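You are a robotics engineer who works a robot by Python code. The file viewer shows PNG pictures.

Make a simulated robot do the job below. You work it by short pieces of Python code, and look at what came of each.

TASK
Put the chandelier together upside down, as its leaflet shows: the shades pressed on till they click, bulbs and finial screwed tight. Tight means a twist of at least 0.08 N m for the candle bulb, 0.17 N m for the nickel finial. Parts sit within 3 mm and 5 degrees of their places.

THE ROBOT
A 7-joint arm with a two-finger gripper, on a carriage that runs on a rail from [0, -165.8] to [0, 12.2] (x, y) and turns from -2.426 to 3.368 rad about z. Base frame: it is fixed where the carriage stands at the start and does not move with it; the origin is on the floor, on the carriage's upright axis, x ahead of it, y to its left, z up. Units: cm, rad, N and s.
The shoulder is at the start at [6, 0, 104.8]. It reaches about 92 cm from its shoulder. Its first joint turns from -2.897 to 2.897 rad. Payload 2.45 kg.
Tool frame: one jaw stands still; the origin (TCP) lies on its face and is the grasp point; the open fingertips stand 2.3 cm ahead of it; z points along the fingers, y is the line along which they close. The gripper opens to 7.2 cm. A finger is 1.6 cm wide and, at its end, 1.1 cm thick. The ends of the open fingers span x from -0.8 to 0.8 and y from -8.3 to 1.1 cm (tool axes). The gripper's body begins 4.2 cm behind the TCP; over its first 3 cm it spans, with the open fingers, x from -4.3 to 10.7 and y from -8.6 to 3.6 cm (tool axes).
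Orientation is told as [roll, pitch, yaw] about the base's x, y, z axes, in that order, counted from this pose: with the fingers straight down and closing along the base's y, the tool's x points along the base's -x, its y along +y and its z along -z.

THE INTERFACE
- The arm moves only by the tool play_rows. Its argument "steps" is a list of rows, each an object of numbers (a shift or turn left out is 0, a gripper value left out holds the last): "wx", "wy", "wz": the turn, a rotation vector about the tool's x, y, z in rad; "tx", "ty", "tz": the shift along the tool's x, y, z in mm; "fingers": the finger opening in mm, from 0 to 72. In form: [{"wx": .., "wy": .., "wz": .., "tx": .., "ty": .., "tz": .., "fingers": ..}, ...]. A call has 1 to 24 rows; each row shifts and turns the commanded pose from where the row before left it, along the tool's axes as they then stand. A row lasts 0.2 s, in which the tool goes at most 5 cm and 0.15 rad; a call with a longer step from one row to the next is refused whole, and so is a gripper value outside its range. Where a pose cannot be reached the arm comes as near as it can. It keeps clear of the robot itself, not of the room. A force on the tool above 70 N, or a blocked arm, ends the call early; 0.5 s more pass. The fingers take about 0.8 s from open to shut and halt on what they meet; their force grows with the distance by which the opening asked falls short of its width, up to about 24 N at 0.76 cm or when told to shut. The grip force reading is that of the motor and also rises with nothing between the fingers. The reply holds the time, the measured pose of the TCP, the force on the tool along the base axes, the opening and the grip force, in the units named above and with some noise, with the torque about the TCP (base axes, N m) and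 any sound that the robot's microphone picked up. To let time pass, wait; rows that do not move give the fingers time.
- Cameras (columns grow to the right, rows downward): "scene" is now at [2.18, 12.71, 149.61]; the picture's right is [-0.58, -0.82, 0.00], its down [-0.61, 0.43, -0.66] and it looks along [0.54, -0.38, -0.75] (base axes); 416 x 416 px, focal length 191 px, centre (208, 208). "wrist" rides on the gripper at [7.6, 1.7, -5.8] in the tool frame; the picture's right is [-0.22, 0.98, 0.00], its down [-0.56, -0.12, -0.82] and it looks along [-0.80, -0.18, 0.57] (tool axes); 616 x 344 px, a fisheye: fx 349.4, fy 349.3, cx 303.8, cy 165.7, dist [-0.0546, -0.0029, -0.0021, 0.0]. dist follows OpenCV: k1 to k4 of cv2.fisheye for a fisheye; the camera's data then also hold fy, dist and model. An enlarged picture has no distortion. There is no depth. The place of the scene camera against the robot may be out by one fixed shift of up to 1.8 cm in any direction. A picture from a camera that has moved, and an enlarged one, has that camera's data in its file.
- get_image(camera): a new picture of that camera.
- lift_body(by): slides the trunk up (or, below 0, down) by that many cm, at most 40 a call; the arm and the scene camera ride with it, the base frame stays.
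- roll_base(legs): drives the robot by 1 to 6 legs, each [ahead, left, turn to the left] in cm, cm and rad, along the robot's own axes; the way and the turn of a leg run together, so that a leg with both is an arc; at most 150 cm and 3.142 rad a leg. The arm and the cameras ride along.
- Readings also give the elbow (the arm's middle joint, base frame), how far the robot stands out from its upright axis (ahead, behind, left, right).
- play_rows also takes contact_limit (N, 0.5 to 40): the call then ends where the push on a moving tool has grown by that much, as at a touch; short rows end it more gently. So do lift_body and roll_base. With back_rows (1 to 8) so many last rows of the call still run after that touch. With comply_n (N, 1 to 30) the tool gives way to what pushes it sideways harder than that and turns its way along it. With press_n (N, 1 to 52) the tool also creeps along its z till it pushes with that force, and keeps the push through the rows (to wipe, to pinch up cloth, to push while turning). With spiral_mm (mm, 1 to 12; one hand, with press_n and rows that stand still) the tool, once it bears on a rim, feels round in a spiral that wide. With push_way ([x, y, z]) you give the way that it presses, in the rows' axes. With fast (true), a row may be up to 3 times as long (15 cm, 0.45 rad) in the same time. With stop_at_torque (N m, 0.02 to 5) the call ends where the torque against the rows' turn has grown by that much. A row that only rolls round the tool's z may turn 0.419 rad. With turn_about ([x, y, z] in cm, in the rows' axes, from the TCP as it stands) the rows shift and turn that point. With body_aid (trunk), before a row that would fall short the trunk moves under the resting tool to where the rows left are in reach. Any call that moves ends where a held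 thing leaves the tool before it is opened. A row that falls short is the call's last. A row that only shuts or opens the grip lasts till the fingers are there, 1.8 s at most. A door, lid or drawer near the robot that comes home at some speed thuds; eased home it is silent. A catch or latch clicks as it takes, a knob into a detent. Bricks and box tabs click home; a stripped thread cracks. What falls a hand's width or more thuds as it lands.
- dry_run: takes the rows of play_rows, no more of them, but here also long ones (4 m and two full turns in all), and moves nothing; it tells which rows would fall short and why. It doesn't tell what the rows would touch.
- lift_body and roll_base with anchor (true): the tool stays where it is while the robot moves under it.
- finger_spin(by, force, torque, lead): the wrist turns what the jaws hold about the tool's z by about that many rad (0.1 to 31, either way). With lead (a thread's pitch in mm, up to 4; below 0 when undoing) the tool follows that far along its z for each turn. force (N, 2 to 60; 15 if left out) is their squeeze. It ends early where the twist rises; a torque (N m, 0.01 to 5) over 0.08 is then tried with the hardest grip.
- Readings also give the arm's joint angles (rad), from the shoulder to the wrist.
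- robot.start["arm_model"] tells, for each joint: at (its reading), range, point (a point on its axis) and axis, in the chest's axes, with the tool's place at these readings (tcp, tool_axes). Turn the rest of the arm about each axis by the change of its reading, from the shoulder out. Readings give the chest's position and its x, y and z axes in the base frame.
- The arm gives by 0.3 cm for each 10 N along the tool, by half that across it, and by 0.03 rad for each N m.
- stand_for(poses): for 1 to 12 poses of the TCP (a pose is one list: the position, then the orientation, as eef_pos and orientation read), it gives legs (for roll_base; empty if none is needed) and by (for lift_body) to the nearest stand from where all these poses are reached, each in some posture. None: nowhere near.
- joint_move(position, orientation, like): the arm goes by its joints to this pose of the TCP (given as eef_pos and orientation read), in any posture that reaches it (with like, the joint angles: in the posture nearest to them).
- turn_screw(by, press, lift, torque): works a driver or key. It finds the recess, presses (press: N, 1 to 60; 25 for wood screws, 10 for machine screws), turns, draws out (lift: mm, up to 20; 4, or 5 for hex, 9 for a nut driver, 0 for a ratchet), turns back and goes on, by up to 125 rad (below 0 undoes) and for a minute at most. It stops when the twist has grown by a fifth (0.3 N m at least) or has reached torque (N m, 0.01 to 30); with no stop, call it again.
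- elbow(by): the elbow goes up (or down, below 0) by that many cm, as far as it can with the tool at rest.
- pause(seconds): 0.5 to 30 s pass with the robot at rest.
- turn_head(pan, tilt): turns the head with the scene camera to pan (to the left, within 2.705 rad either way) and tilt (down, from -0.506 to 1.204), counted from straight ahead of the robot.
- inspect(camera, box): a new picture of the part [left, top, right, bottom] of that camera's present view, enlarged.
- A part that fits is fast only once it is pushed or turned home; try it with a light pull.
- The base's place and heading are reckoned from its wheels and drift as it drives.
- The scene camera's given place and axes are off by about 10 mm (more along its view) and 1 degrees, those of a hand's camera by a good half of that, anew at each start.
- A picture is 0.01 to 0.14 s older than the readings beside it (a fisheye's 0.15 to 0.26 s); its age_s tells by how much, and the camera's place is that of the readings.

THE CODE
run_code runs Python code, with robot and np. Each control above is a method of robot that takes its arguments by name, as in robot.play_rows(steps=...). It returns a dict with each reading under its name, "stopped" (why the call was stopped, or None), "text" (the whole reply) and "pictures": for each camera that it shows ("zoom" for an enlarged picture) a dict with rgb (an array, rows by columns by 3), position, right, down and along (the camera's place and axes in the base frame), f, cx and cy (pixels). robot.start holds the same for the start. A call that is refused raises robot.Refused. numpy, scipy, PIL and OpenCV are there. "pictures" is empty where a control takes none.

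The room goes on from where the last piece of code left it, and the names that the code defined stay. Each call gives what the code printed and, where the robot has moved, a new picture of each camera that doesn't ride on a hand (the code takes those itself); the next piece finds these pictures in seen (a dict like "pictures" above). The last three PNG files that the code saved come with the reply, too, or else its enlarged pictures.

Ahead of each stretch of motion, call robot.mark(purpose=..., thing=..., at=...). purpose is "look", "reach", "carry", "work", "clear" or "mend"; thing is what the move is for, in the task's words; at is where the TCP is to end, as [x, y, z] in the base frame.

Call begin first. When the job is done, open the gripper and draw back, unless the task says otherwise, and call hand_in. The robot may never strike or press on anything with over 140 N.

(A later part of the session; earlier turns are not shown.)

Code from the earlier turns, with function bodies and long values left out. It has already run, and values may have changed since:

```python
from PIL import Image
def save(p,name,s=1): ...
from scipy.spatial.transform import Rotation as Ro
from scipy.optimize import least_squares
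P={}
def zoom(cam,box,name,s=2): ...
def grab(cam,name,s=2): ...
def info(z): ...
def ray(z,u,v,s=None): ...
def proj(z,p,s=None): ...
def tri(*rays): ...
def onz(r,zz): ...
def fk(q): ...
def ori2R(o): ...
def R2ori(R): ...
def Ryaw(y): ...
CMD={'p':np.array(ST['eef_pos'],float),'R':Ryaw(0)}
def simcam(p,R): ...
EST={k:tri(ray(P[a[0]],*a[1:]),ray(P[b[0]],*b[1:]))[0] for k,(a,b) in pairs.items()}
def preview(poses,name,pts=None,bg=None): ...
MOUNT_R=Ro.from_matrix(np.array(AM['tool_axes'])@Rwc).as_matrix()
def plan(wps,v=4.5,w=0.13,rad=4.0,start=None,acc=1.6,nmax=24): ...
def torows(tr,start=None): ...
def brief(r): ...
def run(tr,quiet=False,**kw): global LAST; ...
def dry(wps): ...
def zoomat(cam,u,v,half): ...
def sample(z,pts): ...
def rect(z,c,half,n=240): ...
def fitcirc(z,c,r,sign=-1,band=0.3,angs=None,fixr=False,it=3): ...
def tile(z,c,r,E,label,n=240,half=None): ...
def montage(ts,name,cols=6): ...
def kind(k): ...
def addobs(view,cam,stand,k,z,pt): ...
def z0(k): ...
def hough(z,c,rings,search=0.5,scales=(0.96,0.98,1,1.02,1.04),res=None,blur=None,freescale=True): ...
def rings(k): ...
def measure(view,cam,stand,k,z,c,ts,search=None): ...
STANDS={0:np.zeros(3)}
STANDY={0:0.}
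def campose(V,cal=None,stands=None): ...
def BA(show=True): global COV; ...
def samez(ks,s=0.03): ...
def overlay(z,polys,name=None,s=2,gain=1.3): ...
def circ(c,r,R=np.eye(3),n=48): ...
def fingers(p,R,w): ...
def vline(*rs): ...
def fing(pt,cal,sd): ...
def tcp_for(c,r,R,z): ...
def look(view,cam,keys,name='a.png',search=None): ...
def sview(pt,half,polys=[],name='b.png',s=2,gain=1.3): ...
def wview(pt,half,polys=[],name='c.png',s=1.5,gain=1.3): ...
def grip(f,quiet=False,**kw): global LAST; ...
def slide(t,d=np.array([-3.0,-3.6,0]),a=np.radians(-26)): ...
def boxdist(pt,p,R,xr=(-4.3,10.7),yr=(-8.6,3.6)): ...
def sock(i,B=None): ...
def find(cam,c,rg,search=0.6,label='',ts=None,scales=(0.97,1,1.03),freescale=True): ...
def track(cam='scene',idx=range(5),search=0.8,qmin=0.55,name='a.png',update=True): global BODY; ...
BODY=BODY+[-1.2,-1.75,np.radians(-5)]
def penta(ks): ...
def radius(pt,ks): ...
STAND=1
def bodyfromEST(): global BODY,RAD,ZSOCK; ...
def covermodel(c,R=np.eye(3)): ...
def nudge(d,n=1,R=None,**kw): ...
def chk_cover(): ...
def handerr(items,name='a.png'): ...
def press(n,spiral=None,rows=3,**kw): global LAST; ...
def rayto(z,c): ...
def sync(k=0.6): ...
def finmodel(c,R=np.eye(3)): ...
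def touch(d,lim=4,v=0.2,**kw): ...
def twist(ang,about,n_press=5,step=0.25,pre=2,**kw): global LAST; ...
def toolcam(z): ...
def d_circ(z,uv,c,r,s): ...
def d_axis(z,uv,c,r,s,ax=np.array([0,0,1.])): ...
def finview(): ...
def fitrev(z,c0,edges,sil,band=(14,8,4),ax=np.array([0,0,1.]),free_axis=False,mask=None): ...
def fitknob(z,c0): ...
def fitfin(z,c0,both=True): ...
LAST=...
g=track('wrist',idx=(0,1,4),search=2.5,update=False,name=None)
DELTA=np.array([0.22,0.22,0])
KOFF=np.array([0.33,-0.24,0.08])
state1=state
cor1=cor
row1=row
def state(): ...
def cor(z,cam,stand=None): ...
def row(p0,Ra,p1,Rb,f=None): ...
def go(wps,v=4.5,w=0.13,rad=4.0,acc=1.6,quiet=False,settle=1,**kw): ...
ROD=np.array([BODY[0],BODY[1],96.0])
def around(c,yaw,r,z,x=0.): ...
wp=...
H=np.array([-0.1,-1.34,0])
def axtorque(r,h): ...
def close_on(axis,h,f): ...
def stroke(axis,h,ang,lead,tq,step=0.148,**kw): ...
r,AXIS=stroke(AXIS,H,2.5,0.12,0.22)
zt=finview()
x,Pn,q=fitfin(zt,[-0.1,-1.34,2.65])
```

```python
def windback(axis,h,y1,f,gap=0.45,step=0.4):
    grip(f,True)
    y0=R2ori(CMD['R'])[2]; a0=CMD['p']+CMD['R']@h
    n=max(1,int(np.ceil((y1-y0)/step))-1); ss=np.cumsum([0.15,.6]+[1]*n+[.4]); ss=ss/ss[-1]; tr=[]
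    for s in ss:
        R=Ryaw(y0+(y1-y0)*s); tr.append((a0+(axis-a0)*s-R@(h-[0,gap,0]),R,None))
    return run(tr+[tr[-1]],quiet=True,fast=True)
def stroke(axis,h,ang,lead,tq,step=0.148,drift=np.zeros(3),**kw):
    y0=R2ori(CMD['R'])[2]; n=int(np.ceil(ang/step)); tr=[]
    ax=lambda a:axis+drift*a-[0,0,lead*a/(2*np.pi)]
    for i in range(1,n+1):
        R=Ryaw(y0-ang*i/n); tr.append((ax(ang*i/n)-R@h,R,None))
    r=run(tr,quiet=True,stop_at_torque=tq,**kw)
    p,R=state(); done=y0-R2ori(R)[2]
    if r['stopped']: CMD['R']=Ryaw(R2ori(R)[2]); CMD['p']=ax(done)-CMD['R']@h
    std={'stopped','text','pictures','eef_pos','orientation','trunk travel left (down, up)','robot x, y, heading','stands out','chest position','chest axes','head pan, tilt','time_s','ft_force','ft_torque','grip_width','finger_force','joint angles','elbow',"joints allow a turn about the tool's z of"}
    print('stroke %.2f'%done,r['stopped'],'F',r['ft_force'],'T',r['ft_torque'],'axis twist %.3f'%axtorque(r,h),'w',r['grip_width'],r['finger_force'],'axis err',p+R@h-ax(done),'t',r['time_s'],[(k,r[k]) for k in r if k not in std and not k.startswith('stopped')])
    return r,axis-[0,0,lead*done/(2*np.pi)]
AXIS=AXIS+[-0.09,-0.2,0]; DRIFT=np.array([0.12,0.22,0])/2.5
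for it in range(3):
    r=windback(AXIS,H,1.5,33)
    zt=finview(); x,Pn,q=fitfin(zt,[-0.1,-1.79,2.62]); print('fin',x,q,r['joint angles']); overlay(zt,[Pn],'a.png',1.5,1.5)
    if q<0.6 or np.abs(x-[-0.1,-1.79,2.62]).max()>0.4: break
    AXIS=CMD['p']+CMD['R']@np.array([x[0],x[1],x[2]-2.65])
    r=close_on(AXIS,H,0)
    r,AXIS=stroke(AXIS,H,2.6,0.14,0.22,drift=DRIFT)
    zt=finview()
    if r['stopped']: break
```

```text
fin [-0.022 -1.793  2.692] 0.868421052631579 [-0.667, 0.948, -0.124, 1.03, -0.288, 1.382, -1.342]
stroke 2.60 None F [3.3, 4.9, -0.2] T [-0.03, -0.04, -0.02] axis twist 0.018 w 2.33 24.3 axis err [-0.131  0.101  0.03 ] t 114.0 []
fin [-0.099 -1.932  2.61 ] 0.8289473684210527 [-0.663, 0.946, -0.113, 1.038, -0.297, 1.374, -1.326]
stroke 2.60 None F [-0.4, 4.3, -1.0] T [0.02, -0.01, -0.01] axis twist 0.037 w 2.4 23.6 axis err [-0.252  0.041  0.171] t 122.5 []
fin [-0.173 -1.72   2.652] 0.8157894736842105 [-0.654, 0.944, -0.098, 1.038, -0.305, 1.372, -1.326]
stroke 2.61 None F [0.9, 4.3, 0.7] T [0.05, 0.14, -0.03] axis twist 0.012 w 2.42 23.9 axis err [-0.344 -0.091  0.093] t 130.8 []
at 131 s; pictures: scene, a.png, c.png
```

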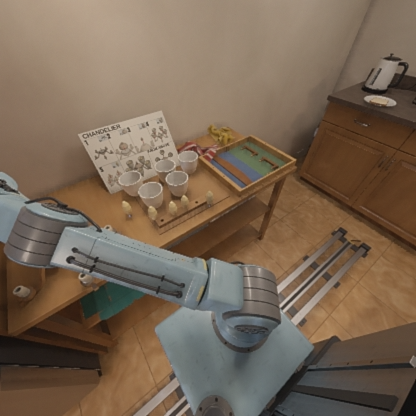

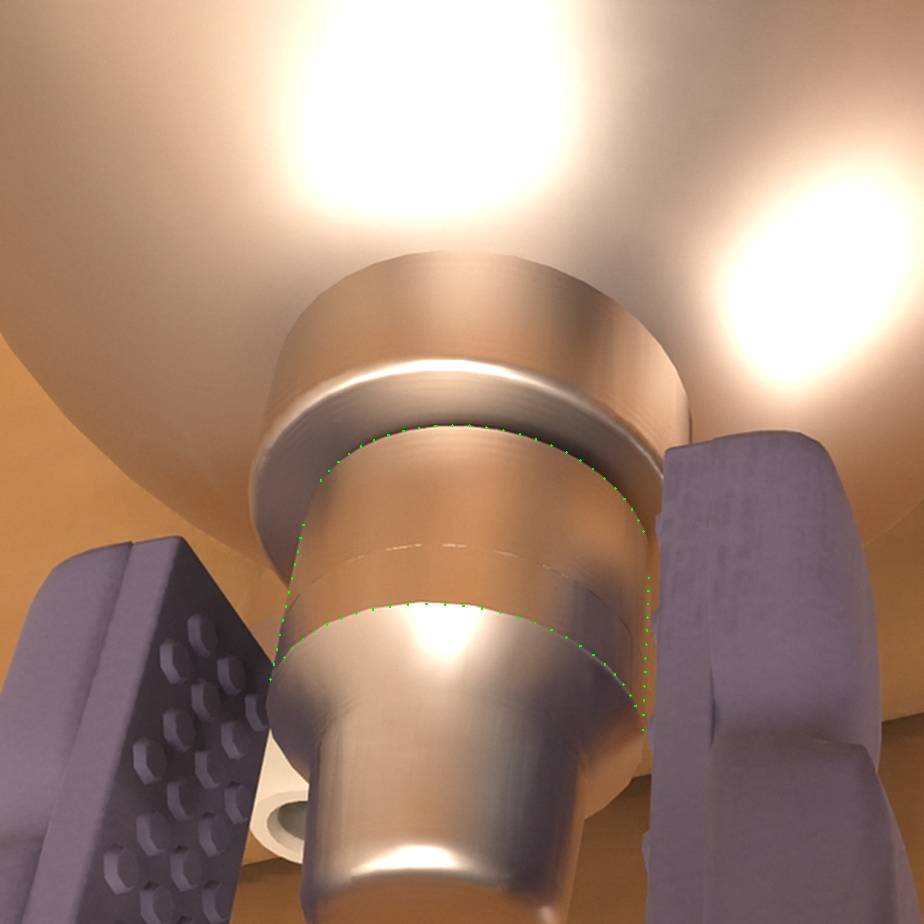

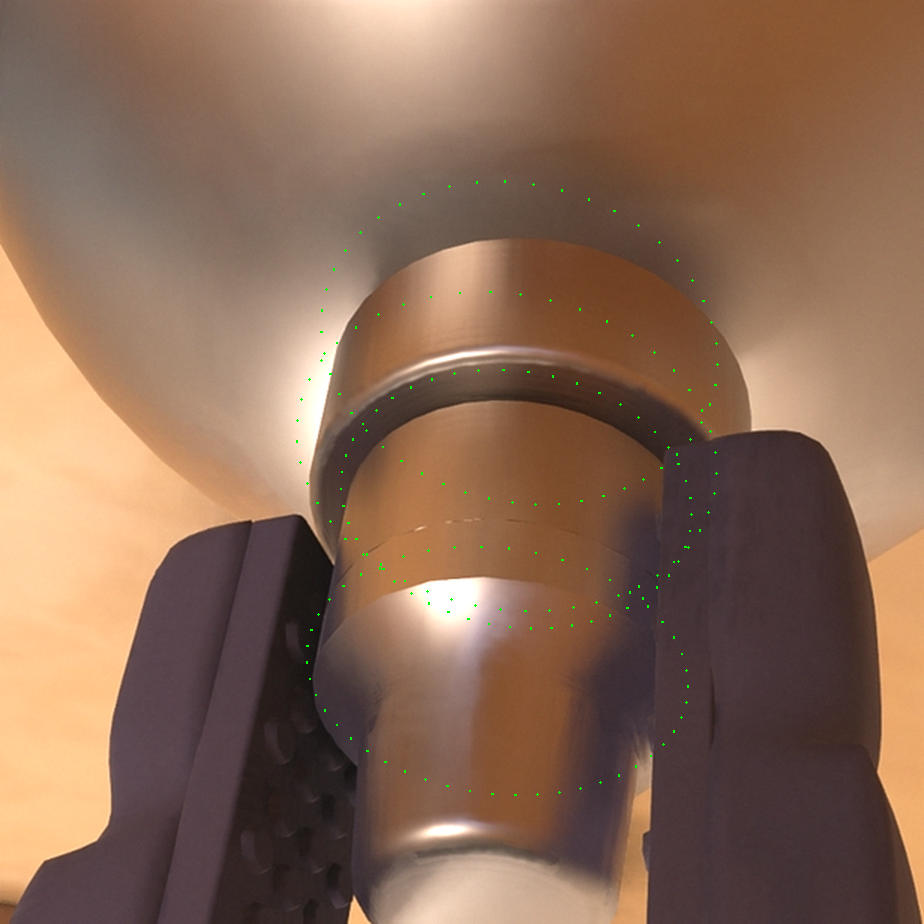

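```python
for it in range(6):
    r=windback(AXIS+[-0.03,-0.1,0],H,1.7,33)
    zt=finview(); x,Pn,q=fitfin(zt,[-0.1,-1.79,2.65]); print('fin',x,q,AXIS); overlay(zt,[Pn],'a.png',1.5,1.5)
    if q<0.6 or np.abs(x-[-0.1,-1.79,2.65]).max()>0.4: break
    AXIS=CMD['p']+CMD['R']@np.array([x[0],x[1],x[2]-2.65])
    r=close_on(AXIS,H,0)
    r,AXIS=stroke(AXIS,H,2.8,0.10,0.22,drift=DRIFT*1.3)
    zt=finview()
    if r['stopped'] or axtorque(r,H)>0.12: break
```

```text
fin [-0.286 -1.828  2.82 ] 0.8421052631578947 [62.294 -8.419 98.073]
stroke 2.81 None F [-3.6, 0.6, 1.1] T [-0.02, -0.04, -0.01] axis twist 0.010 w 2.4 23.7 axis err [-0.274 -0.122  0.093] t 139.2 []
fin [ 0.222 -1.758  2.295] 0.4342105263157895 [62.277 -8.33  97.859]
at 142 s; pictures: scene, c.png, a.png
```

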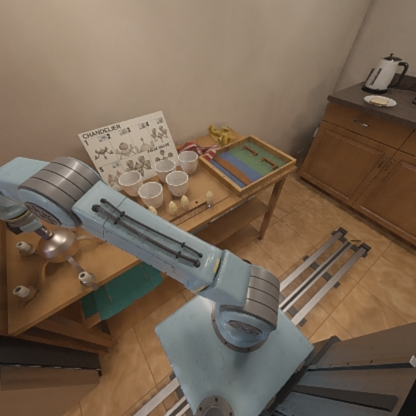

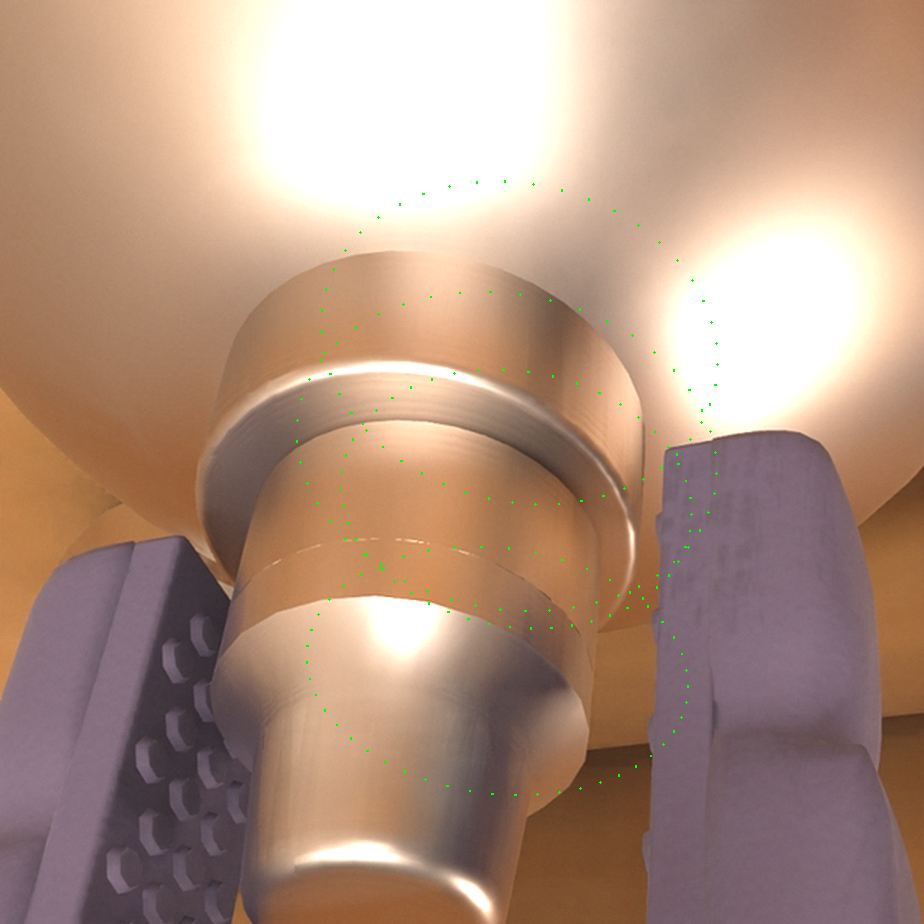

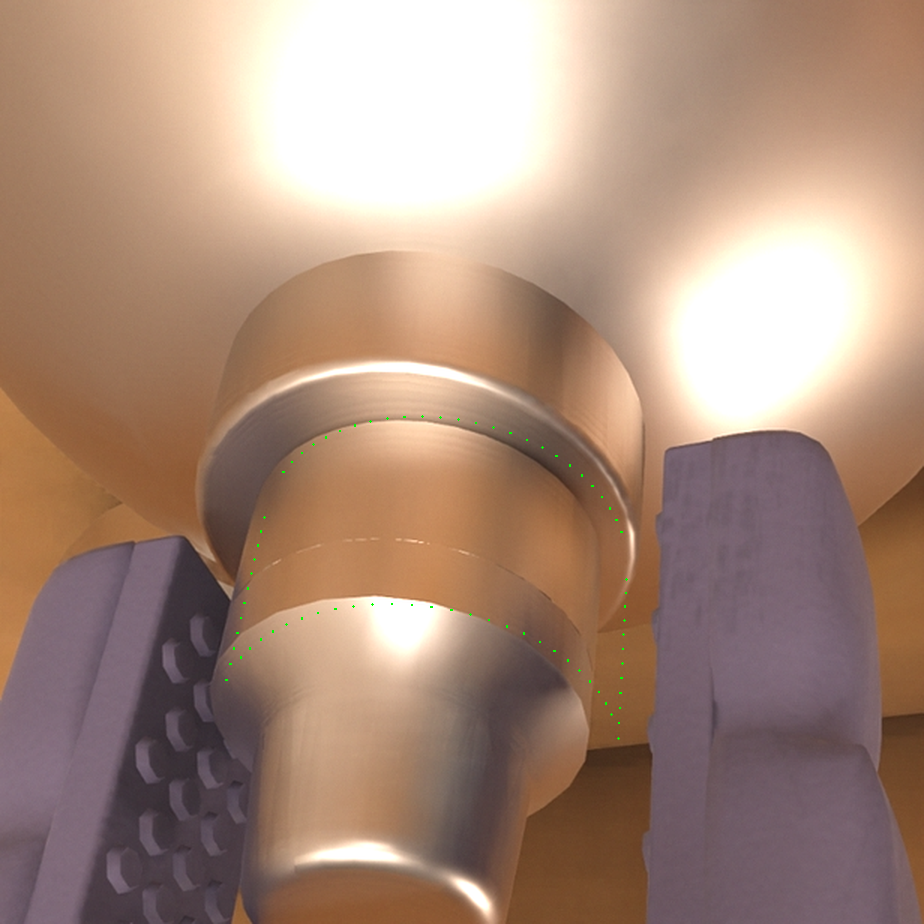

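```python
def multifit(fn,z,c0,offs=[(0,0,0),(0,.25,0),(0,-.25,0),(.25,0,.15),(-.25,0,-.15)]):
    best=None
    for o in offs:
        r=fn(z,np.array(c0,float)+o)
        if best is None or r[2]>best[2]: best=r
        if best[2]>0.8: break
    return best
for it in range(5):
    if it: r=windback(AXIS+[0,-0.05,0],H,1.7,33)
    zt=finview(); x,Pn,q=multifit(fitfin,zt,[-0.1,-1.85,2.65]); print('fin',x,q,AXIS); overlay(zt,[Pn],'a.png',1.5,1.5)
    if q<0.6 or np.abs(x-[-0.1,-1.79,2.65]).max()>0.5: break
    AXIS=CMD['p']+CMD['R']@np.array([x[0],x[1],x[2]-2.7])
    r=close_on(AXIS,H,0)
    r,AXIS=stroke(AXIS,H,2.8,0.10,0.22,drift=DRIFT*0.8)
    zt=finview()
    if r['stopped'] or axtorque(r,H)>0.12: break
```

```text
fin [-0.069 -2.064  2.678] 0.9736842105263158 [62.277 -8.33  97.859]
stroke 2.80 None F [3.7, 6.6, -0.4] T [0.06, 0.01, 0.0] axis twist 0.055 w 2.37 23.0 axis err [-0.154 -0.063  0.3  ] t 146.9 []
fin [-0.052 -1.849  2.765] 0.8421052631578947 [62.523 -8.425 97.836]
stroke 2.80 None F [2.9, 4.3, 0.0] T [-0.06, 0.01, -0.01] axis twist 0.024 w 2.38 23.9 axis err [-0.162  0.112  0.289] t 155.3 []
fin [-0.147 -1.787  2.731] 0.7631578947368421 [62.587 -8.515 97.727]
stroke 1.42 stopped in row 11: the torque grew by the amount asked; the commanded pose is now the measured one F [0.2, 1.8, 0.2] T [0.02, -0.03, -0.16] axis twist -0.166 w 2.36 23.9 axis err [-0.205 -0.114  0.412] t 161.7 []
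at 162 s; pictures: scene, a.png, c.png
```

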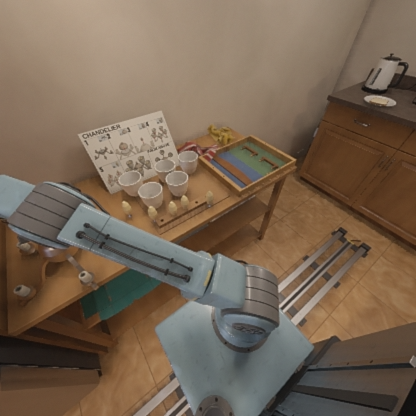

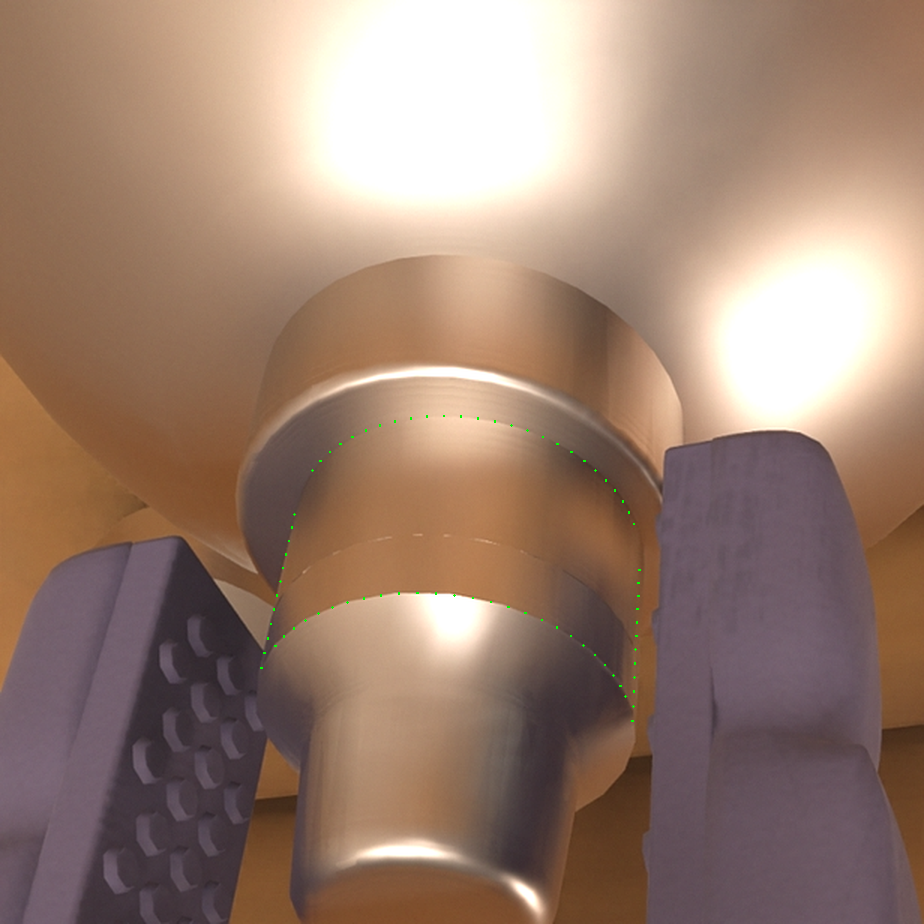

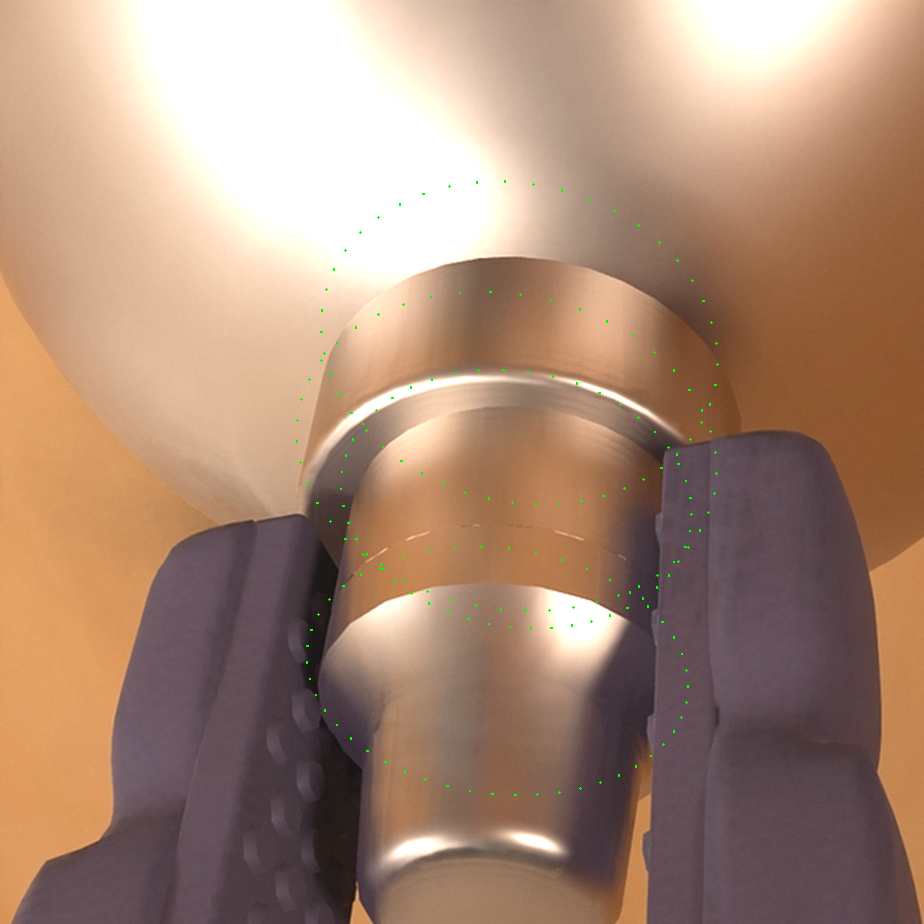

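```python
p,R=state(); AXIS=p+R@H; CMD['p']=p
for it in range(4):
    r,AXIS=stroke(AXIS,H,0.09,0.10,0.6,step=0.03)
    if r['stopped'] or axtorque(r,H)>0.22: break
```

```text
stroke 0.07 None F [0.5, 1.0, 2.4] T [-0.04, 0.01, 0.24] axis twist 0.233 w 2.36 23.9 axis err [-0.164  0.104 -0.009] t 162.8 []
at 163 s; pictures: scene
```

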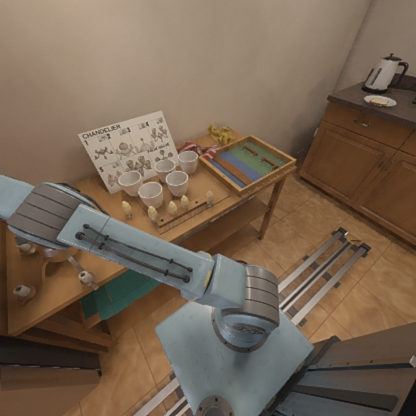

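```python
r,AXIS=stroke(AXIS,H,0.025,0.10,0.6,step=0.03)
# shade profile from stored pictures
def profile(z,c,uvs,s):
    o=[]
    for uv in uvs:
        p,d=ray(z,*uv,s); t=((c-p)[:2]@d[:2])/(d[:2]@d[:2]); X=p+t*d; o.append((round(c[2]-X[2],2),round(np.linalg.norm((X-c)[:2]),2)))
    return o
SHP=[(0,5.1),(2.5,4.9),(5,4.55),(7.5,3.85),(9,3.05),(10.1,2.2)]
def shademodel(c,R=np.eye(3),prof=None): return [circ(c-R[:,2]*d,r,R,72) for d,r in (prof or SHP)]
za=cor(P['w0b'],'wrist',0); o=overlay(za,shademodel(EST['shBackR']),None,5,1.5); Image.fromarray(o[1650:2650,1500:2500]).save('a.png')
zb=cor(P['w5'],'wrist',0); o=overlay(zb,shademodel(EST['shFrontL'])+shademodel(EST['shBackL']),None,5,1.6); Image.fromarray(o[400:1450,0:1300]).save('b.png')
zs=sview(EST['shFrontL']+[5,-3,-4],36,shademodel(EST['shFrontL'])+shademodel(EST['shFrontR']),'c.png',3)
```

```text
stroke 0.01 None F [-1.2, 2.5, 0.0] T [0.0, -0.03, 0.21] axis twist 0.221 w 2.39 23.9 axis err [-0.177  0.062 -0.048] t 163.3 []
at 163 s; pictures: scene, a.png, b.png, c.png
```

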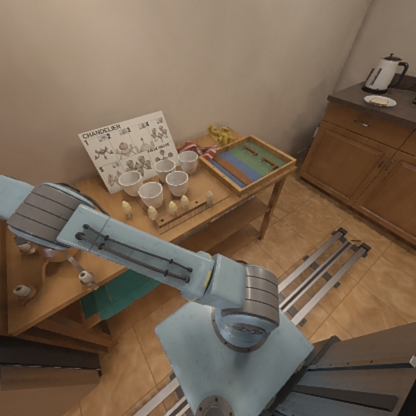

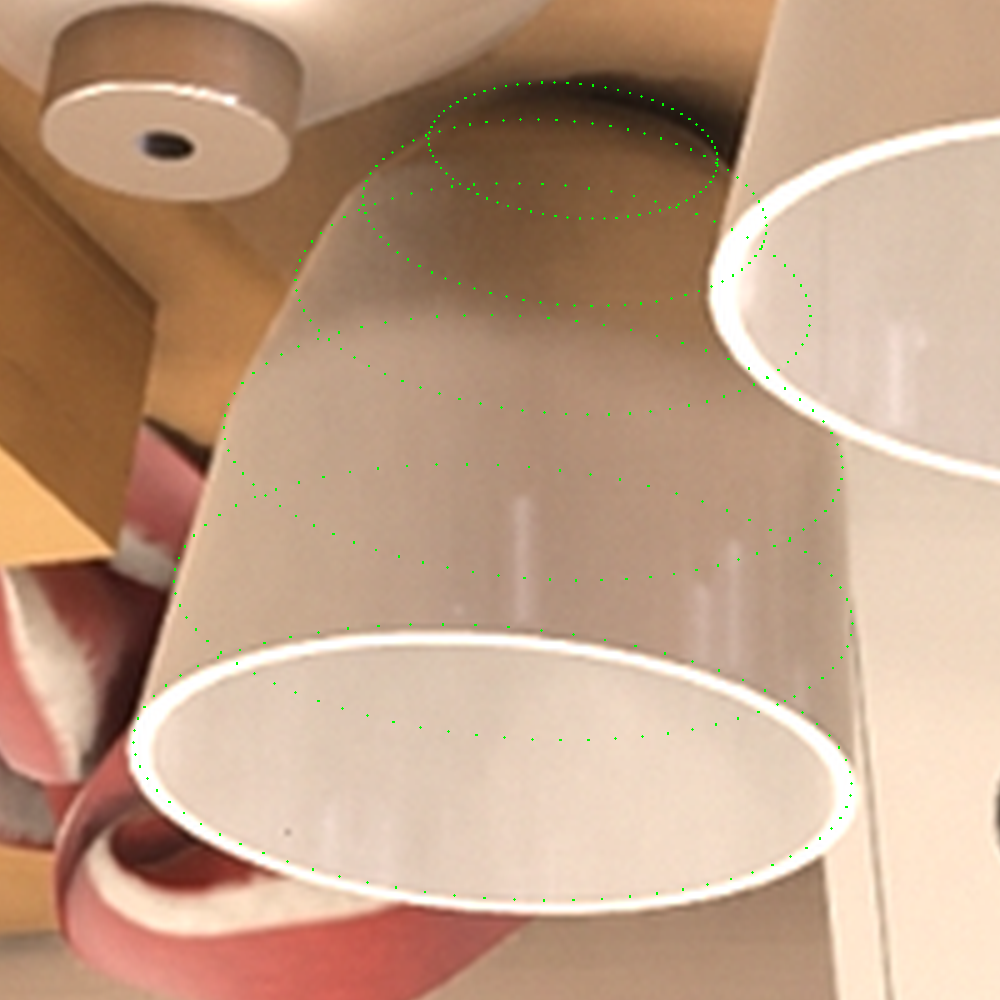

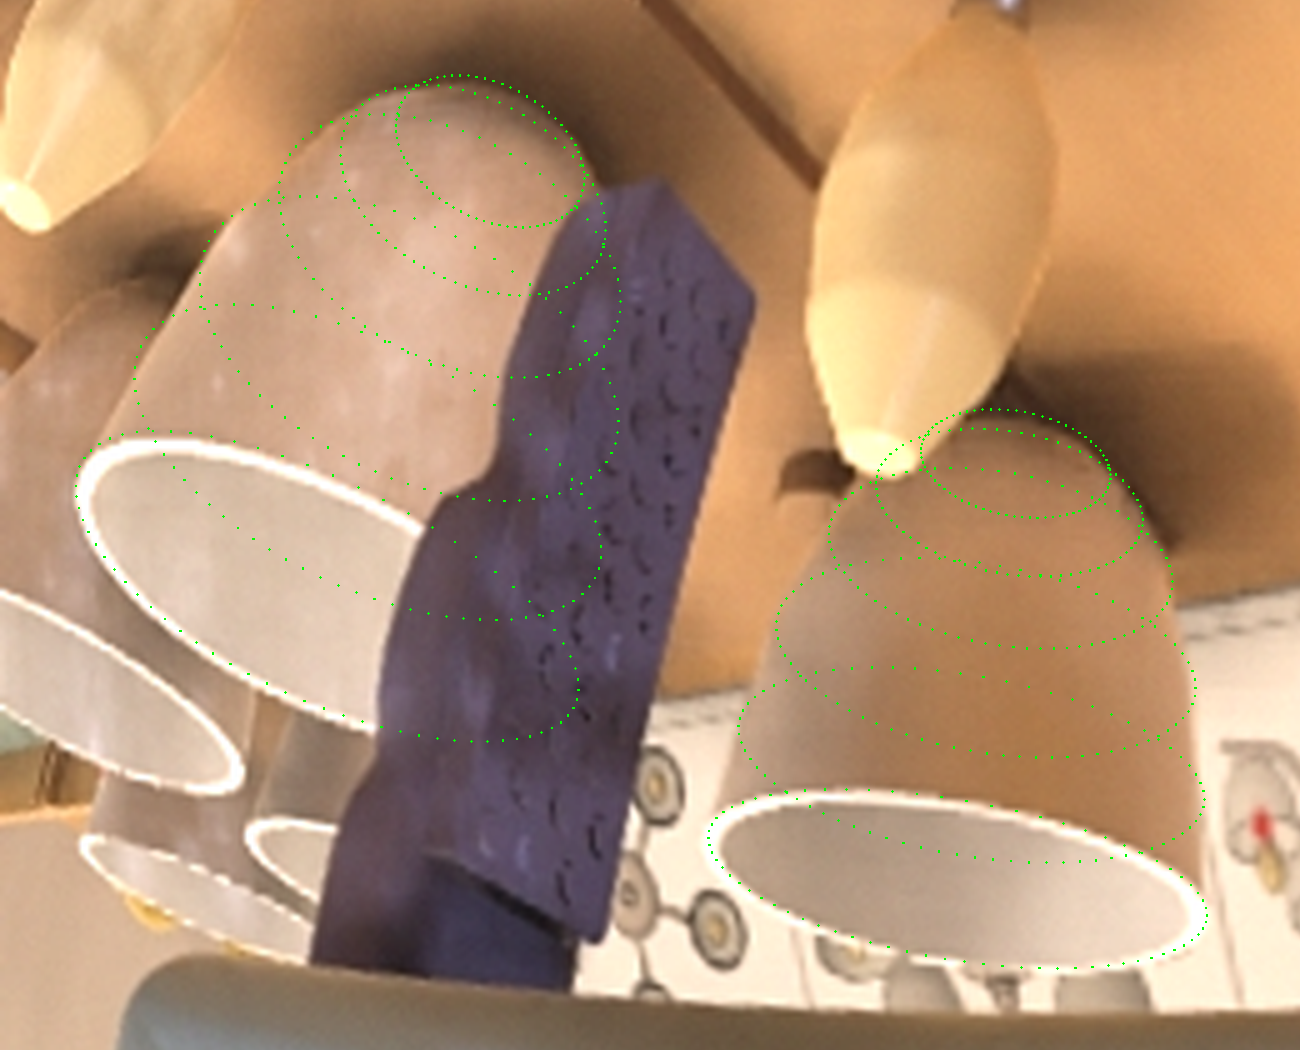

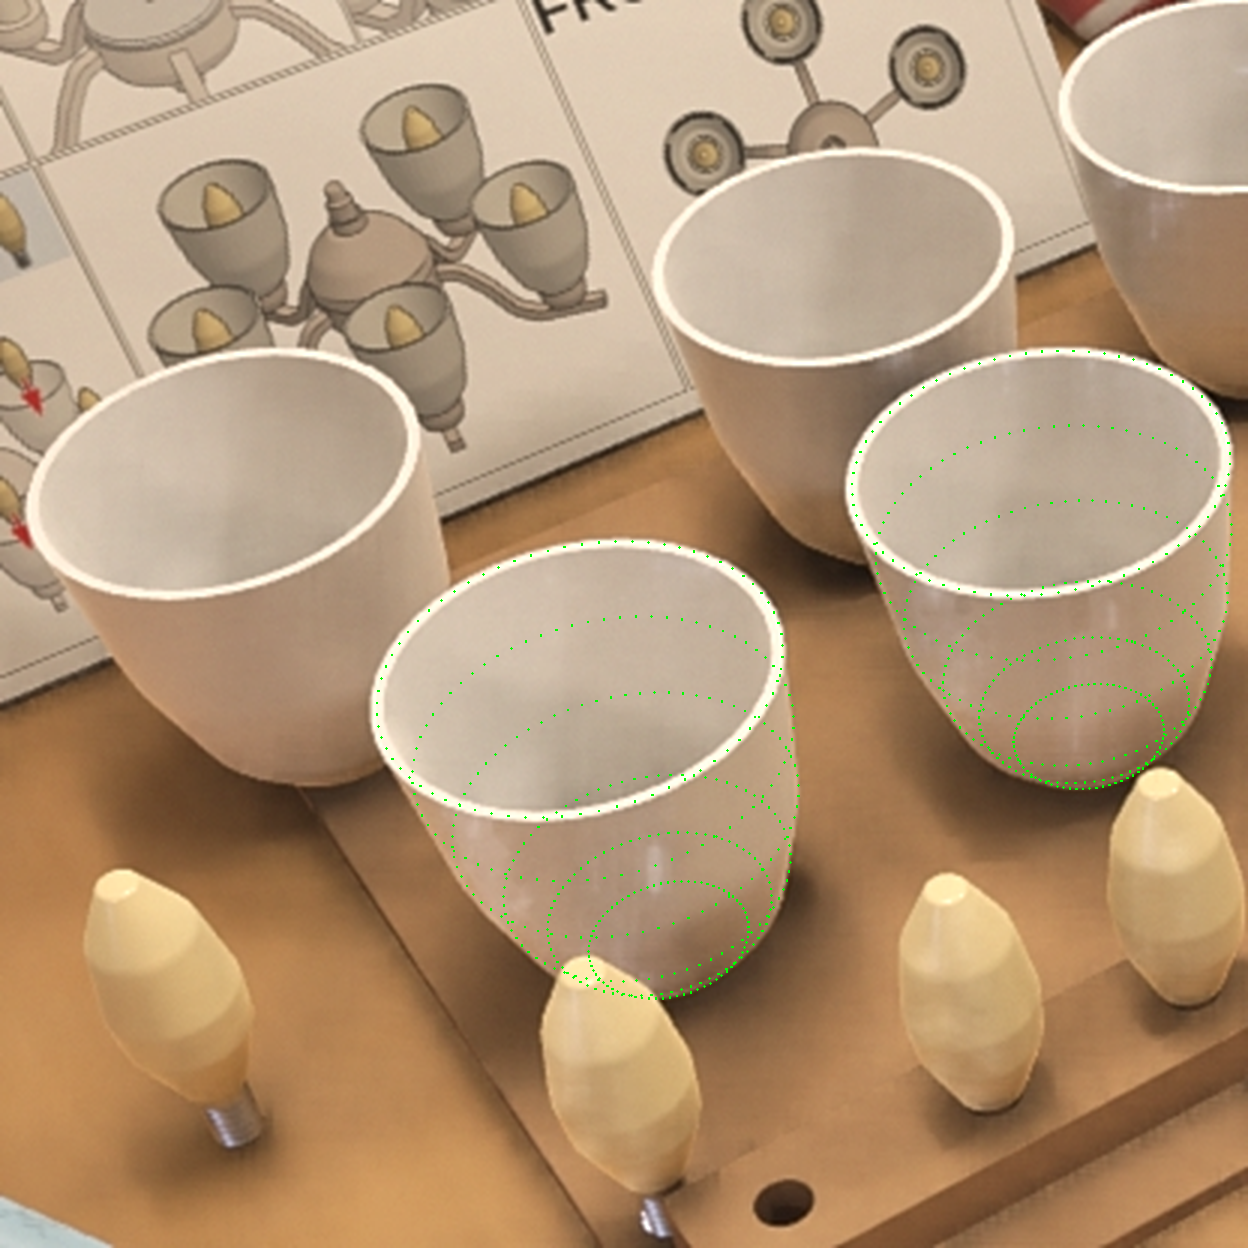

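```python
def shoulder(): return np.array([6.,STANDY[STAND]-0.26*(STAND==1),104.8])
def ik(p,R,q3=0.4,qi=None):
    base=shoulder()-[6,0,0]; tgt=p-R@DELTA-KOFF-base
    qi=np.array([-np.arctan2(tgt[1],tgt[0]-6),1.0,q3,.9,-.7,1.3,-1.2]) if qi is None else qi
    def f(q): a,Ra,_=fk(q); return np.r_[a-tgt,20*Ro.from_matrix(Ra.T@R).as_rotvec(),.5*(q[2]-q3)]
    s=least_squares(f,qi); return s.x,np.linalg.norm(s.fun[:6])
LEAN=0.103
def rimpose(c,beta,gap=0.,Rs=np.eye(3)):
    u=np.array([np.cos(beta),np.sin(beta),0]); R=Ro.from_rotvec(np.cross(u,[0,0,1.])*LEAN).as_matrix()@Ryaw(beta+np.pi/2)
    return np.array(c)+Rs@(-u*4.97-[0,0,1.7]+R[:,1]*(0.13+gap)),Rs@R
def bearing(c): d=np.array(c)-shoulder(); return np.arctan2(d[1],d[0])
c=EST['shBackR']; g,Rg=rimpose(c,bearing(c),0.6); print(g,Rg[:,2]); pre=g-Rg[:,2]*7
q,err=ik(pre,Rg,0.45); print(q,err)
robot.mark(purpose='clear',thing='nickel finial',at=(CMD['p']+[0,0,4.5]).tolist())
grip(32,True); p=CMD['p'].copy(); R=CMD['R']
r=go([(p+R[:,1]*0.35+[0,0,.5],R),(p+R[:,1]*0.35+[0,0,4.8],R)],v=2.5,acc=1.0,rad=.3,settle=0)
qa=np.array(r['joint angles'])
for s in np.linspace(0,1,9): print(fk(qa+(q-qa)*s)[0]+shoulder()-[6,0,0])
```

```text
[ 72.782 -71.951  88.968] [ 0.096 -0.037 -0.995]
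[ 0.53   1.083  0.45   0.88  -0.823  1.359 -1.748] 4.7850973993963176e-14
stopped: None | time_s=165.3 ft_force=[0.1, -0.4, -0.6] ft_torque=[0.0, 0.03, 0.01] grip_width=3.18 finger_force=0.0 joint angles=[-0.745, 0.997, -0.365, 0.822, -0.175, 1.627, -0.185] elbow=[33.15, -23.02, 124.0] | trunk [-53.2, 5.8] base [0.07, -46.26, 0.005]
    joints allow a turn about the tool's z of : [4.189, -3.142]
   tcp [ 61.865  -6.982 102.843] ori [-0.001 -0.004  0.172] | cmd [ 62.046  -6.884 102.884] [0.    0.    0.169]
[ 61.806  -6.926 102.589]
[ 66.371 -14.274 100.973]
[ 69.979 -22.02   99.555]
[ 72.635 -30.048  98.346]
[ 74.349 -38.258  97.358]
[ 75.138 -46.562  96.603]
[ 75.015 -54.886  96.094]
[ 73.99  -63.162  95.846]
[ 72.063 -71.325  95.874]
at 165 s; pictures: scene
```

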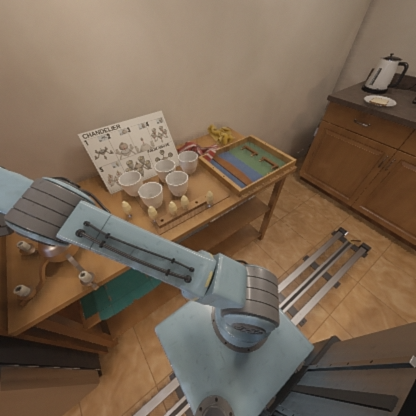

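```python
def jmove(p,R,q):
    global LAST
    s=STANDS[STAND]; o=np.array([0,STANDY[STAND],0]); Rz=Ro.from_rotvec([0,0,s[2]]).as_matrix()
    pr=Rz.T@(p-R@DELTA-KOFF-[s[0],s[1],0]-o)+o
    r=robot.joint_move(position=pr.tolist(),orientation=R2ori(Rz.T@R).tolist(),like=list(map(float,q))); LAST=r; CMD['p'],CMD['R']=np.array(p),R; brief(r)
    if r['stopped']: CMD['p'],CMD['R']=state()
    return r
pre=g-Rg[:,2]*8.3; q,err=ik(pre,Rg,0.45)
robot.mark(purpose='reach',thing='shade (far right), by its rim',at=g.tolist())
r=jmove(pre,Rg,q)
track(search=1.5,name='a.png')
zw=cor(grab('wrist','w15'),'wrist'); overlay(zw,shademodel(EST['shBackR'])[:1]+shademodel(EST['shBackM'])[:1]+shademodel(EST['shFrontR'])[:1],'w15.png',2)
p,R=state(); zs=sview(c+[-3,0,2],30,fingers(p,R,3.2)+shademodel(c)[:1],'b.png',2.5)
```

```text
stopped: None | time_s=169.5 ft_force=[-0.6, -0.1, -0.1] ft_torque=[0.02, -0.04, -0.02] grip_width=3.18 finger_force=0.2 joint angles=[0.525, 1.068, 0.438, 0.871, -0.813, 1.382, -1.766] elbow=[39.11, -63.29, 121.33] | trunk [-53.2, 5.8] base [0.07, -46.25, 0.005]
   tcp [ 71.903 -71.602  97.177] ori [-0.103  0.002  1.202] | cmd [ 71.985 -71.644  97.224] [-0.103  0.     1.204]
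scene body [62.572 -8.448] -22.573111511127223 change [ 0.181 -0.319] -0.13287561399269304 used [0, 1, 2, 3, 4] res [-0.04 -0.01 -0.03 -0.    0.02  0.02  0.03 -0.    0.02 -0.01]
at 169 s; pictures: scene, a.png, w15.png, b.png
```

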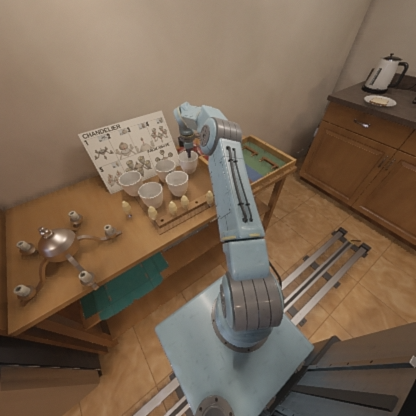

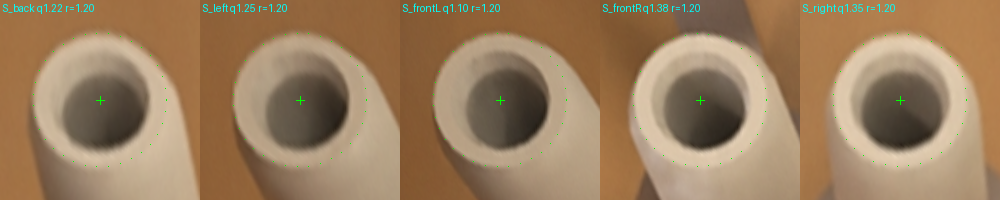

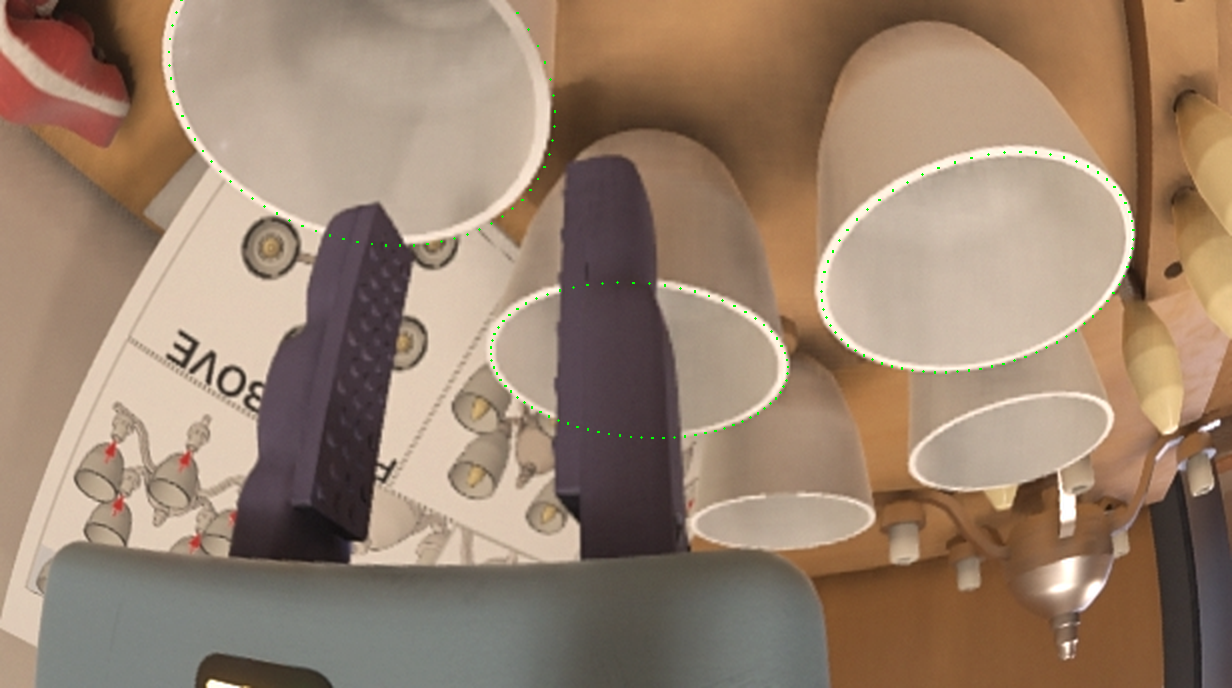

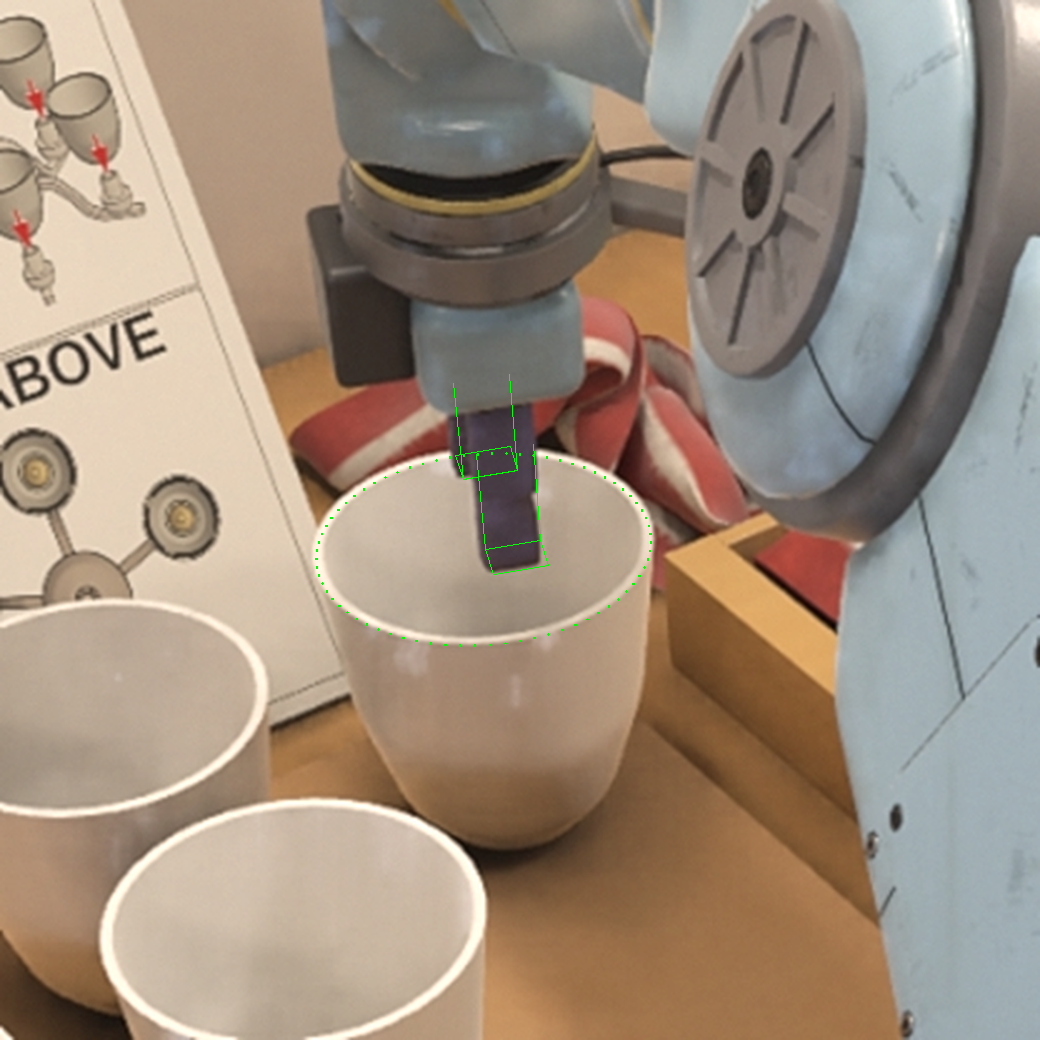

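```python
SHR=[(5.1,-1,180),(4.8,1,180)]
def rimfind(c,Rs=None,search=0.6):
    z=cor(robot.get_image(camera='wrist')['pictures']['wrist'],'wrist'); z['s']=1
    c2,s,q=hough(z,c,SHR,search); print('rim',c2-c,round(s,3),round(q,2))
    return z['position']+(c2-z['position'])/s, c2
cs,c2=rimfind(c); print(cs-c)
c3=(cs+c2)/2
g,Rg=rimpose(c3,bearing(c),0.25); g1=rimpose(c3,bearing(c),0.5)[0]-Rg[:,2]*4
r=go([(g1,Rg,16),(g,Rg,16)],v=2.0,acc=0.8,rad=1)
cs,c2=rimfind(c3); p,R=state(); print('in tool',R.T@(cs-p),R.T@(c2-p),'nominal',Rg.T@(c3-rimpose(c3,bearing(c))[0]))
zw=cor(grab('wrist','w15'),'wrist'); overlay(zw,shademodel(cs),'w15.png',2)
```

```text
rim [ 0.056 -0.166  0.   ] 1.01 0.51
[-0.058 -0.203  0.12 ]
stopped: None | time_s=171.3 ft_force=[-0.1, -0.2, -0.5] ft_torque=[0.01, 0.0, 0.0] grip_width=1.62 finger_force=0.1 joint angles=[0.515, 1.201, 0.422, 0.831, -0.801, 1.265, -1.724] elbow=[41.02, -64.01, 116.28] | trunk [-53.2, 5.8] base [0.07, -46.26, 0.005]
    joints allow a turn about the tool's z of : [5.411, -1.396]
   tcp [ 73.047 -72.096  89.085] ori [-0.102  0.002  1.2  ] | cmd [ 73.106 -72.26   89.064] [-0.103  0.     1.204]
rim [-0.147 -0.083  0.   ] 0.97 0.51
in tool [ 0.022 -5.734 -1.02 ] [ 0.25  -5.502 -1.162] nominal [-0.    -5.248 -1.18 ]
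at 171 s; pictures: scene, w15.png
```

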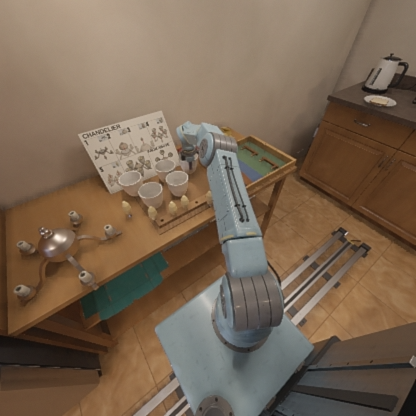

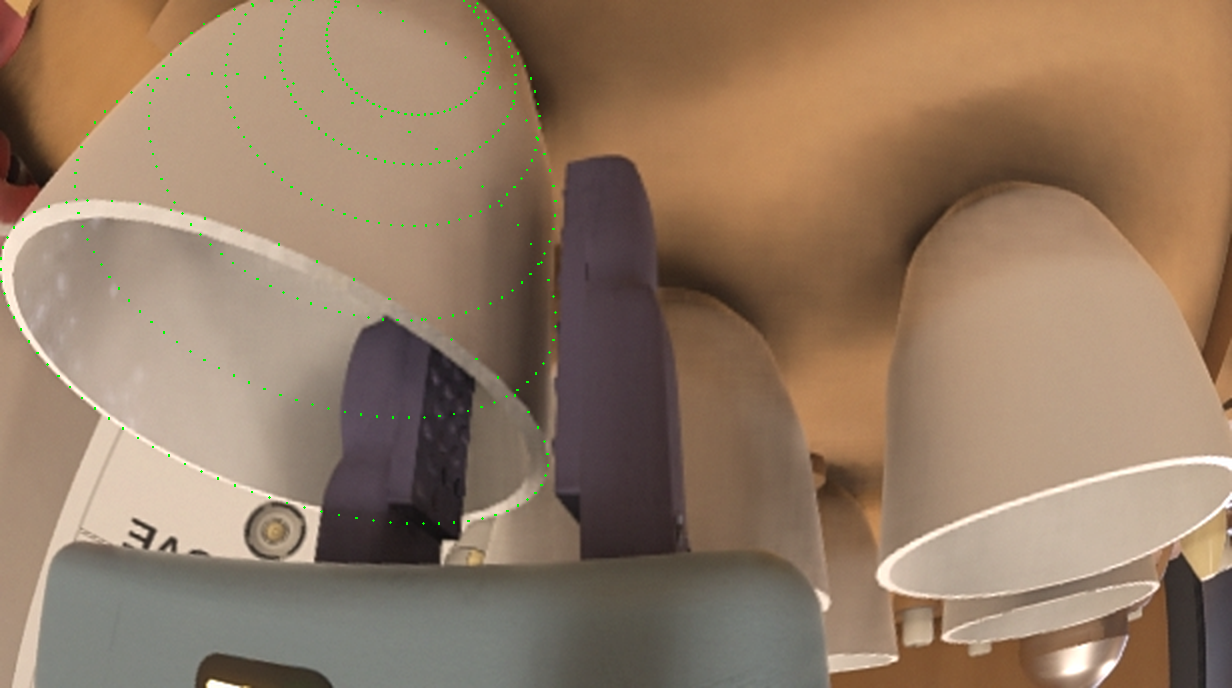

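```python
d=Rg@np.array([0.03,-0.36,0])
r=run([(CMD['p']+d,Rg,None),(CMD['p']+d,Rg,0.)])
NOM_c=Rg.T@(c3-rimpose(c3,bearing(c))[0]); NOM_a=Rg.T@np.array([0,0,1.]); print(NOM_c,NOM_a)
def axR(a):
    a=a/np.linalg.norm(a); e1=np.cross([0,1.,0],a); e1/=np.linalg.norm(e1); return np.stack([e1,np.cross(a,e1),a],1)
def inhand(name='c.png',c0=None,a0=None):
    z=toolcam(cor(robot.get_image(camera='wrist')['pictures']['wrist'],'wrist')); z['s']=1
    c0=NOM_c if c0 is None else c0; a0=NOM_a if a0 is None else a0
    x,Pn,q=fitrev(z,c0,[(0,5.12,-150,20),(0,4.82,-150,20)],[(-.3,5.1,-2.4,4.92,-1),(-2.6,4.9,-4.9,4.57,-1)],band=(5,3,2),ax=a0,free_axis=True)
    a=a0+np.r_[x[3:],0]; a/=np.linalg.norm(a); print('in hand rim',x[:3],'axis',a,'bottom',x[:3]-a*10.05,'q',round(q,2))
    overlay(z,[Pn]+shademodel(x[:3],axR(a))[2:],name,2.2,1.5); return x[:3],a
hc,ha=inhand()
```

```text
stopped: None | time_s=171.9 ft_force=[0.3, -1.5, 0.3] ft_torque=[-0.13, -0.11, -0.1] grip_width=0.41 finger_force=22.3 joint angles=[0.508, 1.215, 0.419, 0.794, -0.805, 1.285, -1.74] elbow=[41.34, -63.98, 115.35] | trunk [-53.2, 5.8] base [0.07, -46.26, 0.005]
    joints allow a turn about the tool's z of : [5.411, -1.222]
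   tcp [ 73.458 -72.461  89.194] ori [-0.107  0.002  1.2  ] | cmd [ 73.43  -72.417  89.101] [-0.103  0.     1.204]
[-0.    -5.248 -1.18 ] [-0.    -0.103 -0.995]
in hand rim [-0.085 -5.279 -0.997] axis [ 0.002 -0.107 -0.994] bottom [-0.103 -4.201  8.995] q 0.92
at 172 s; pictures: scene, c.png
```

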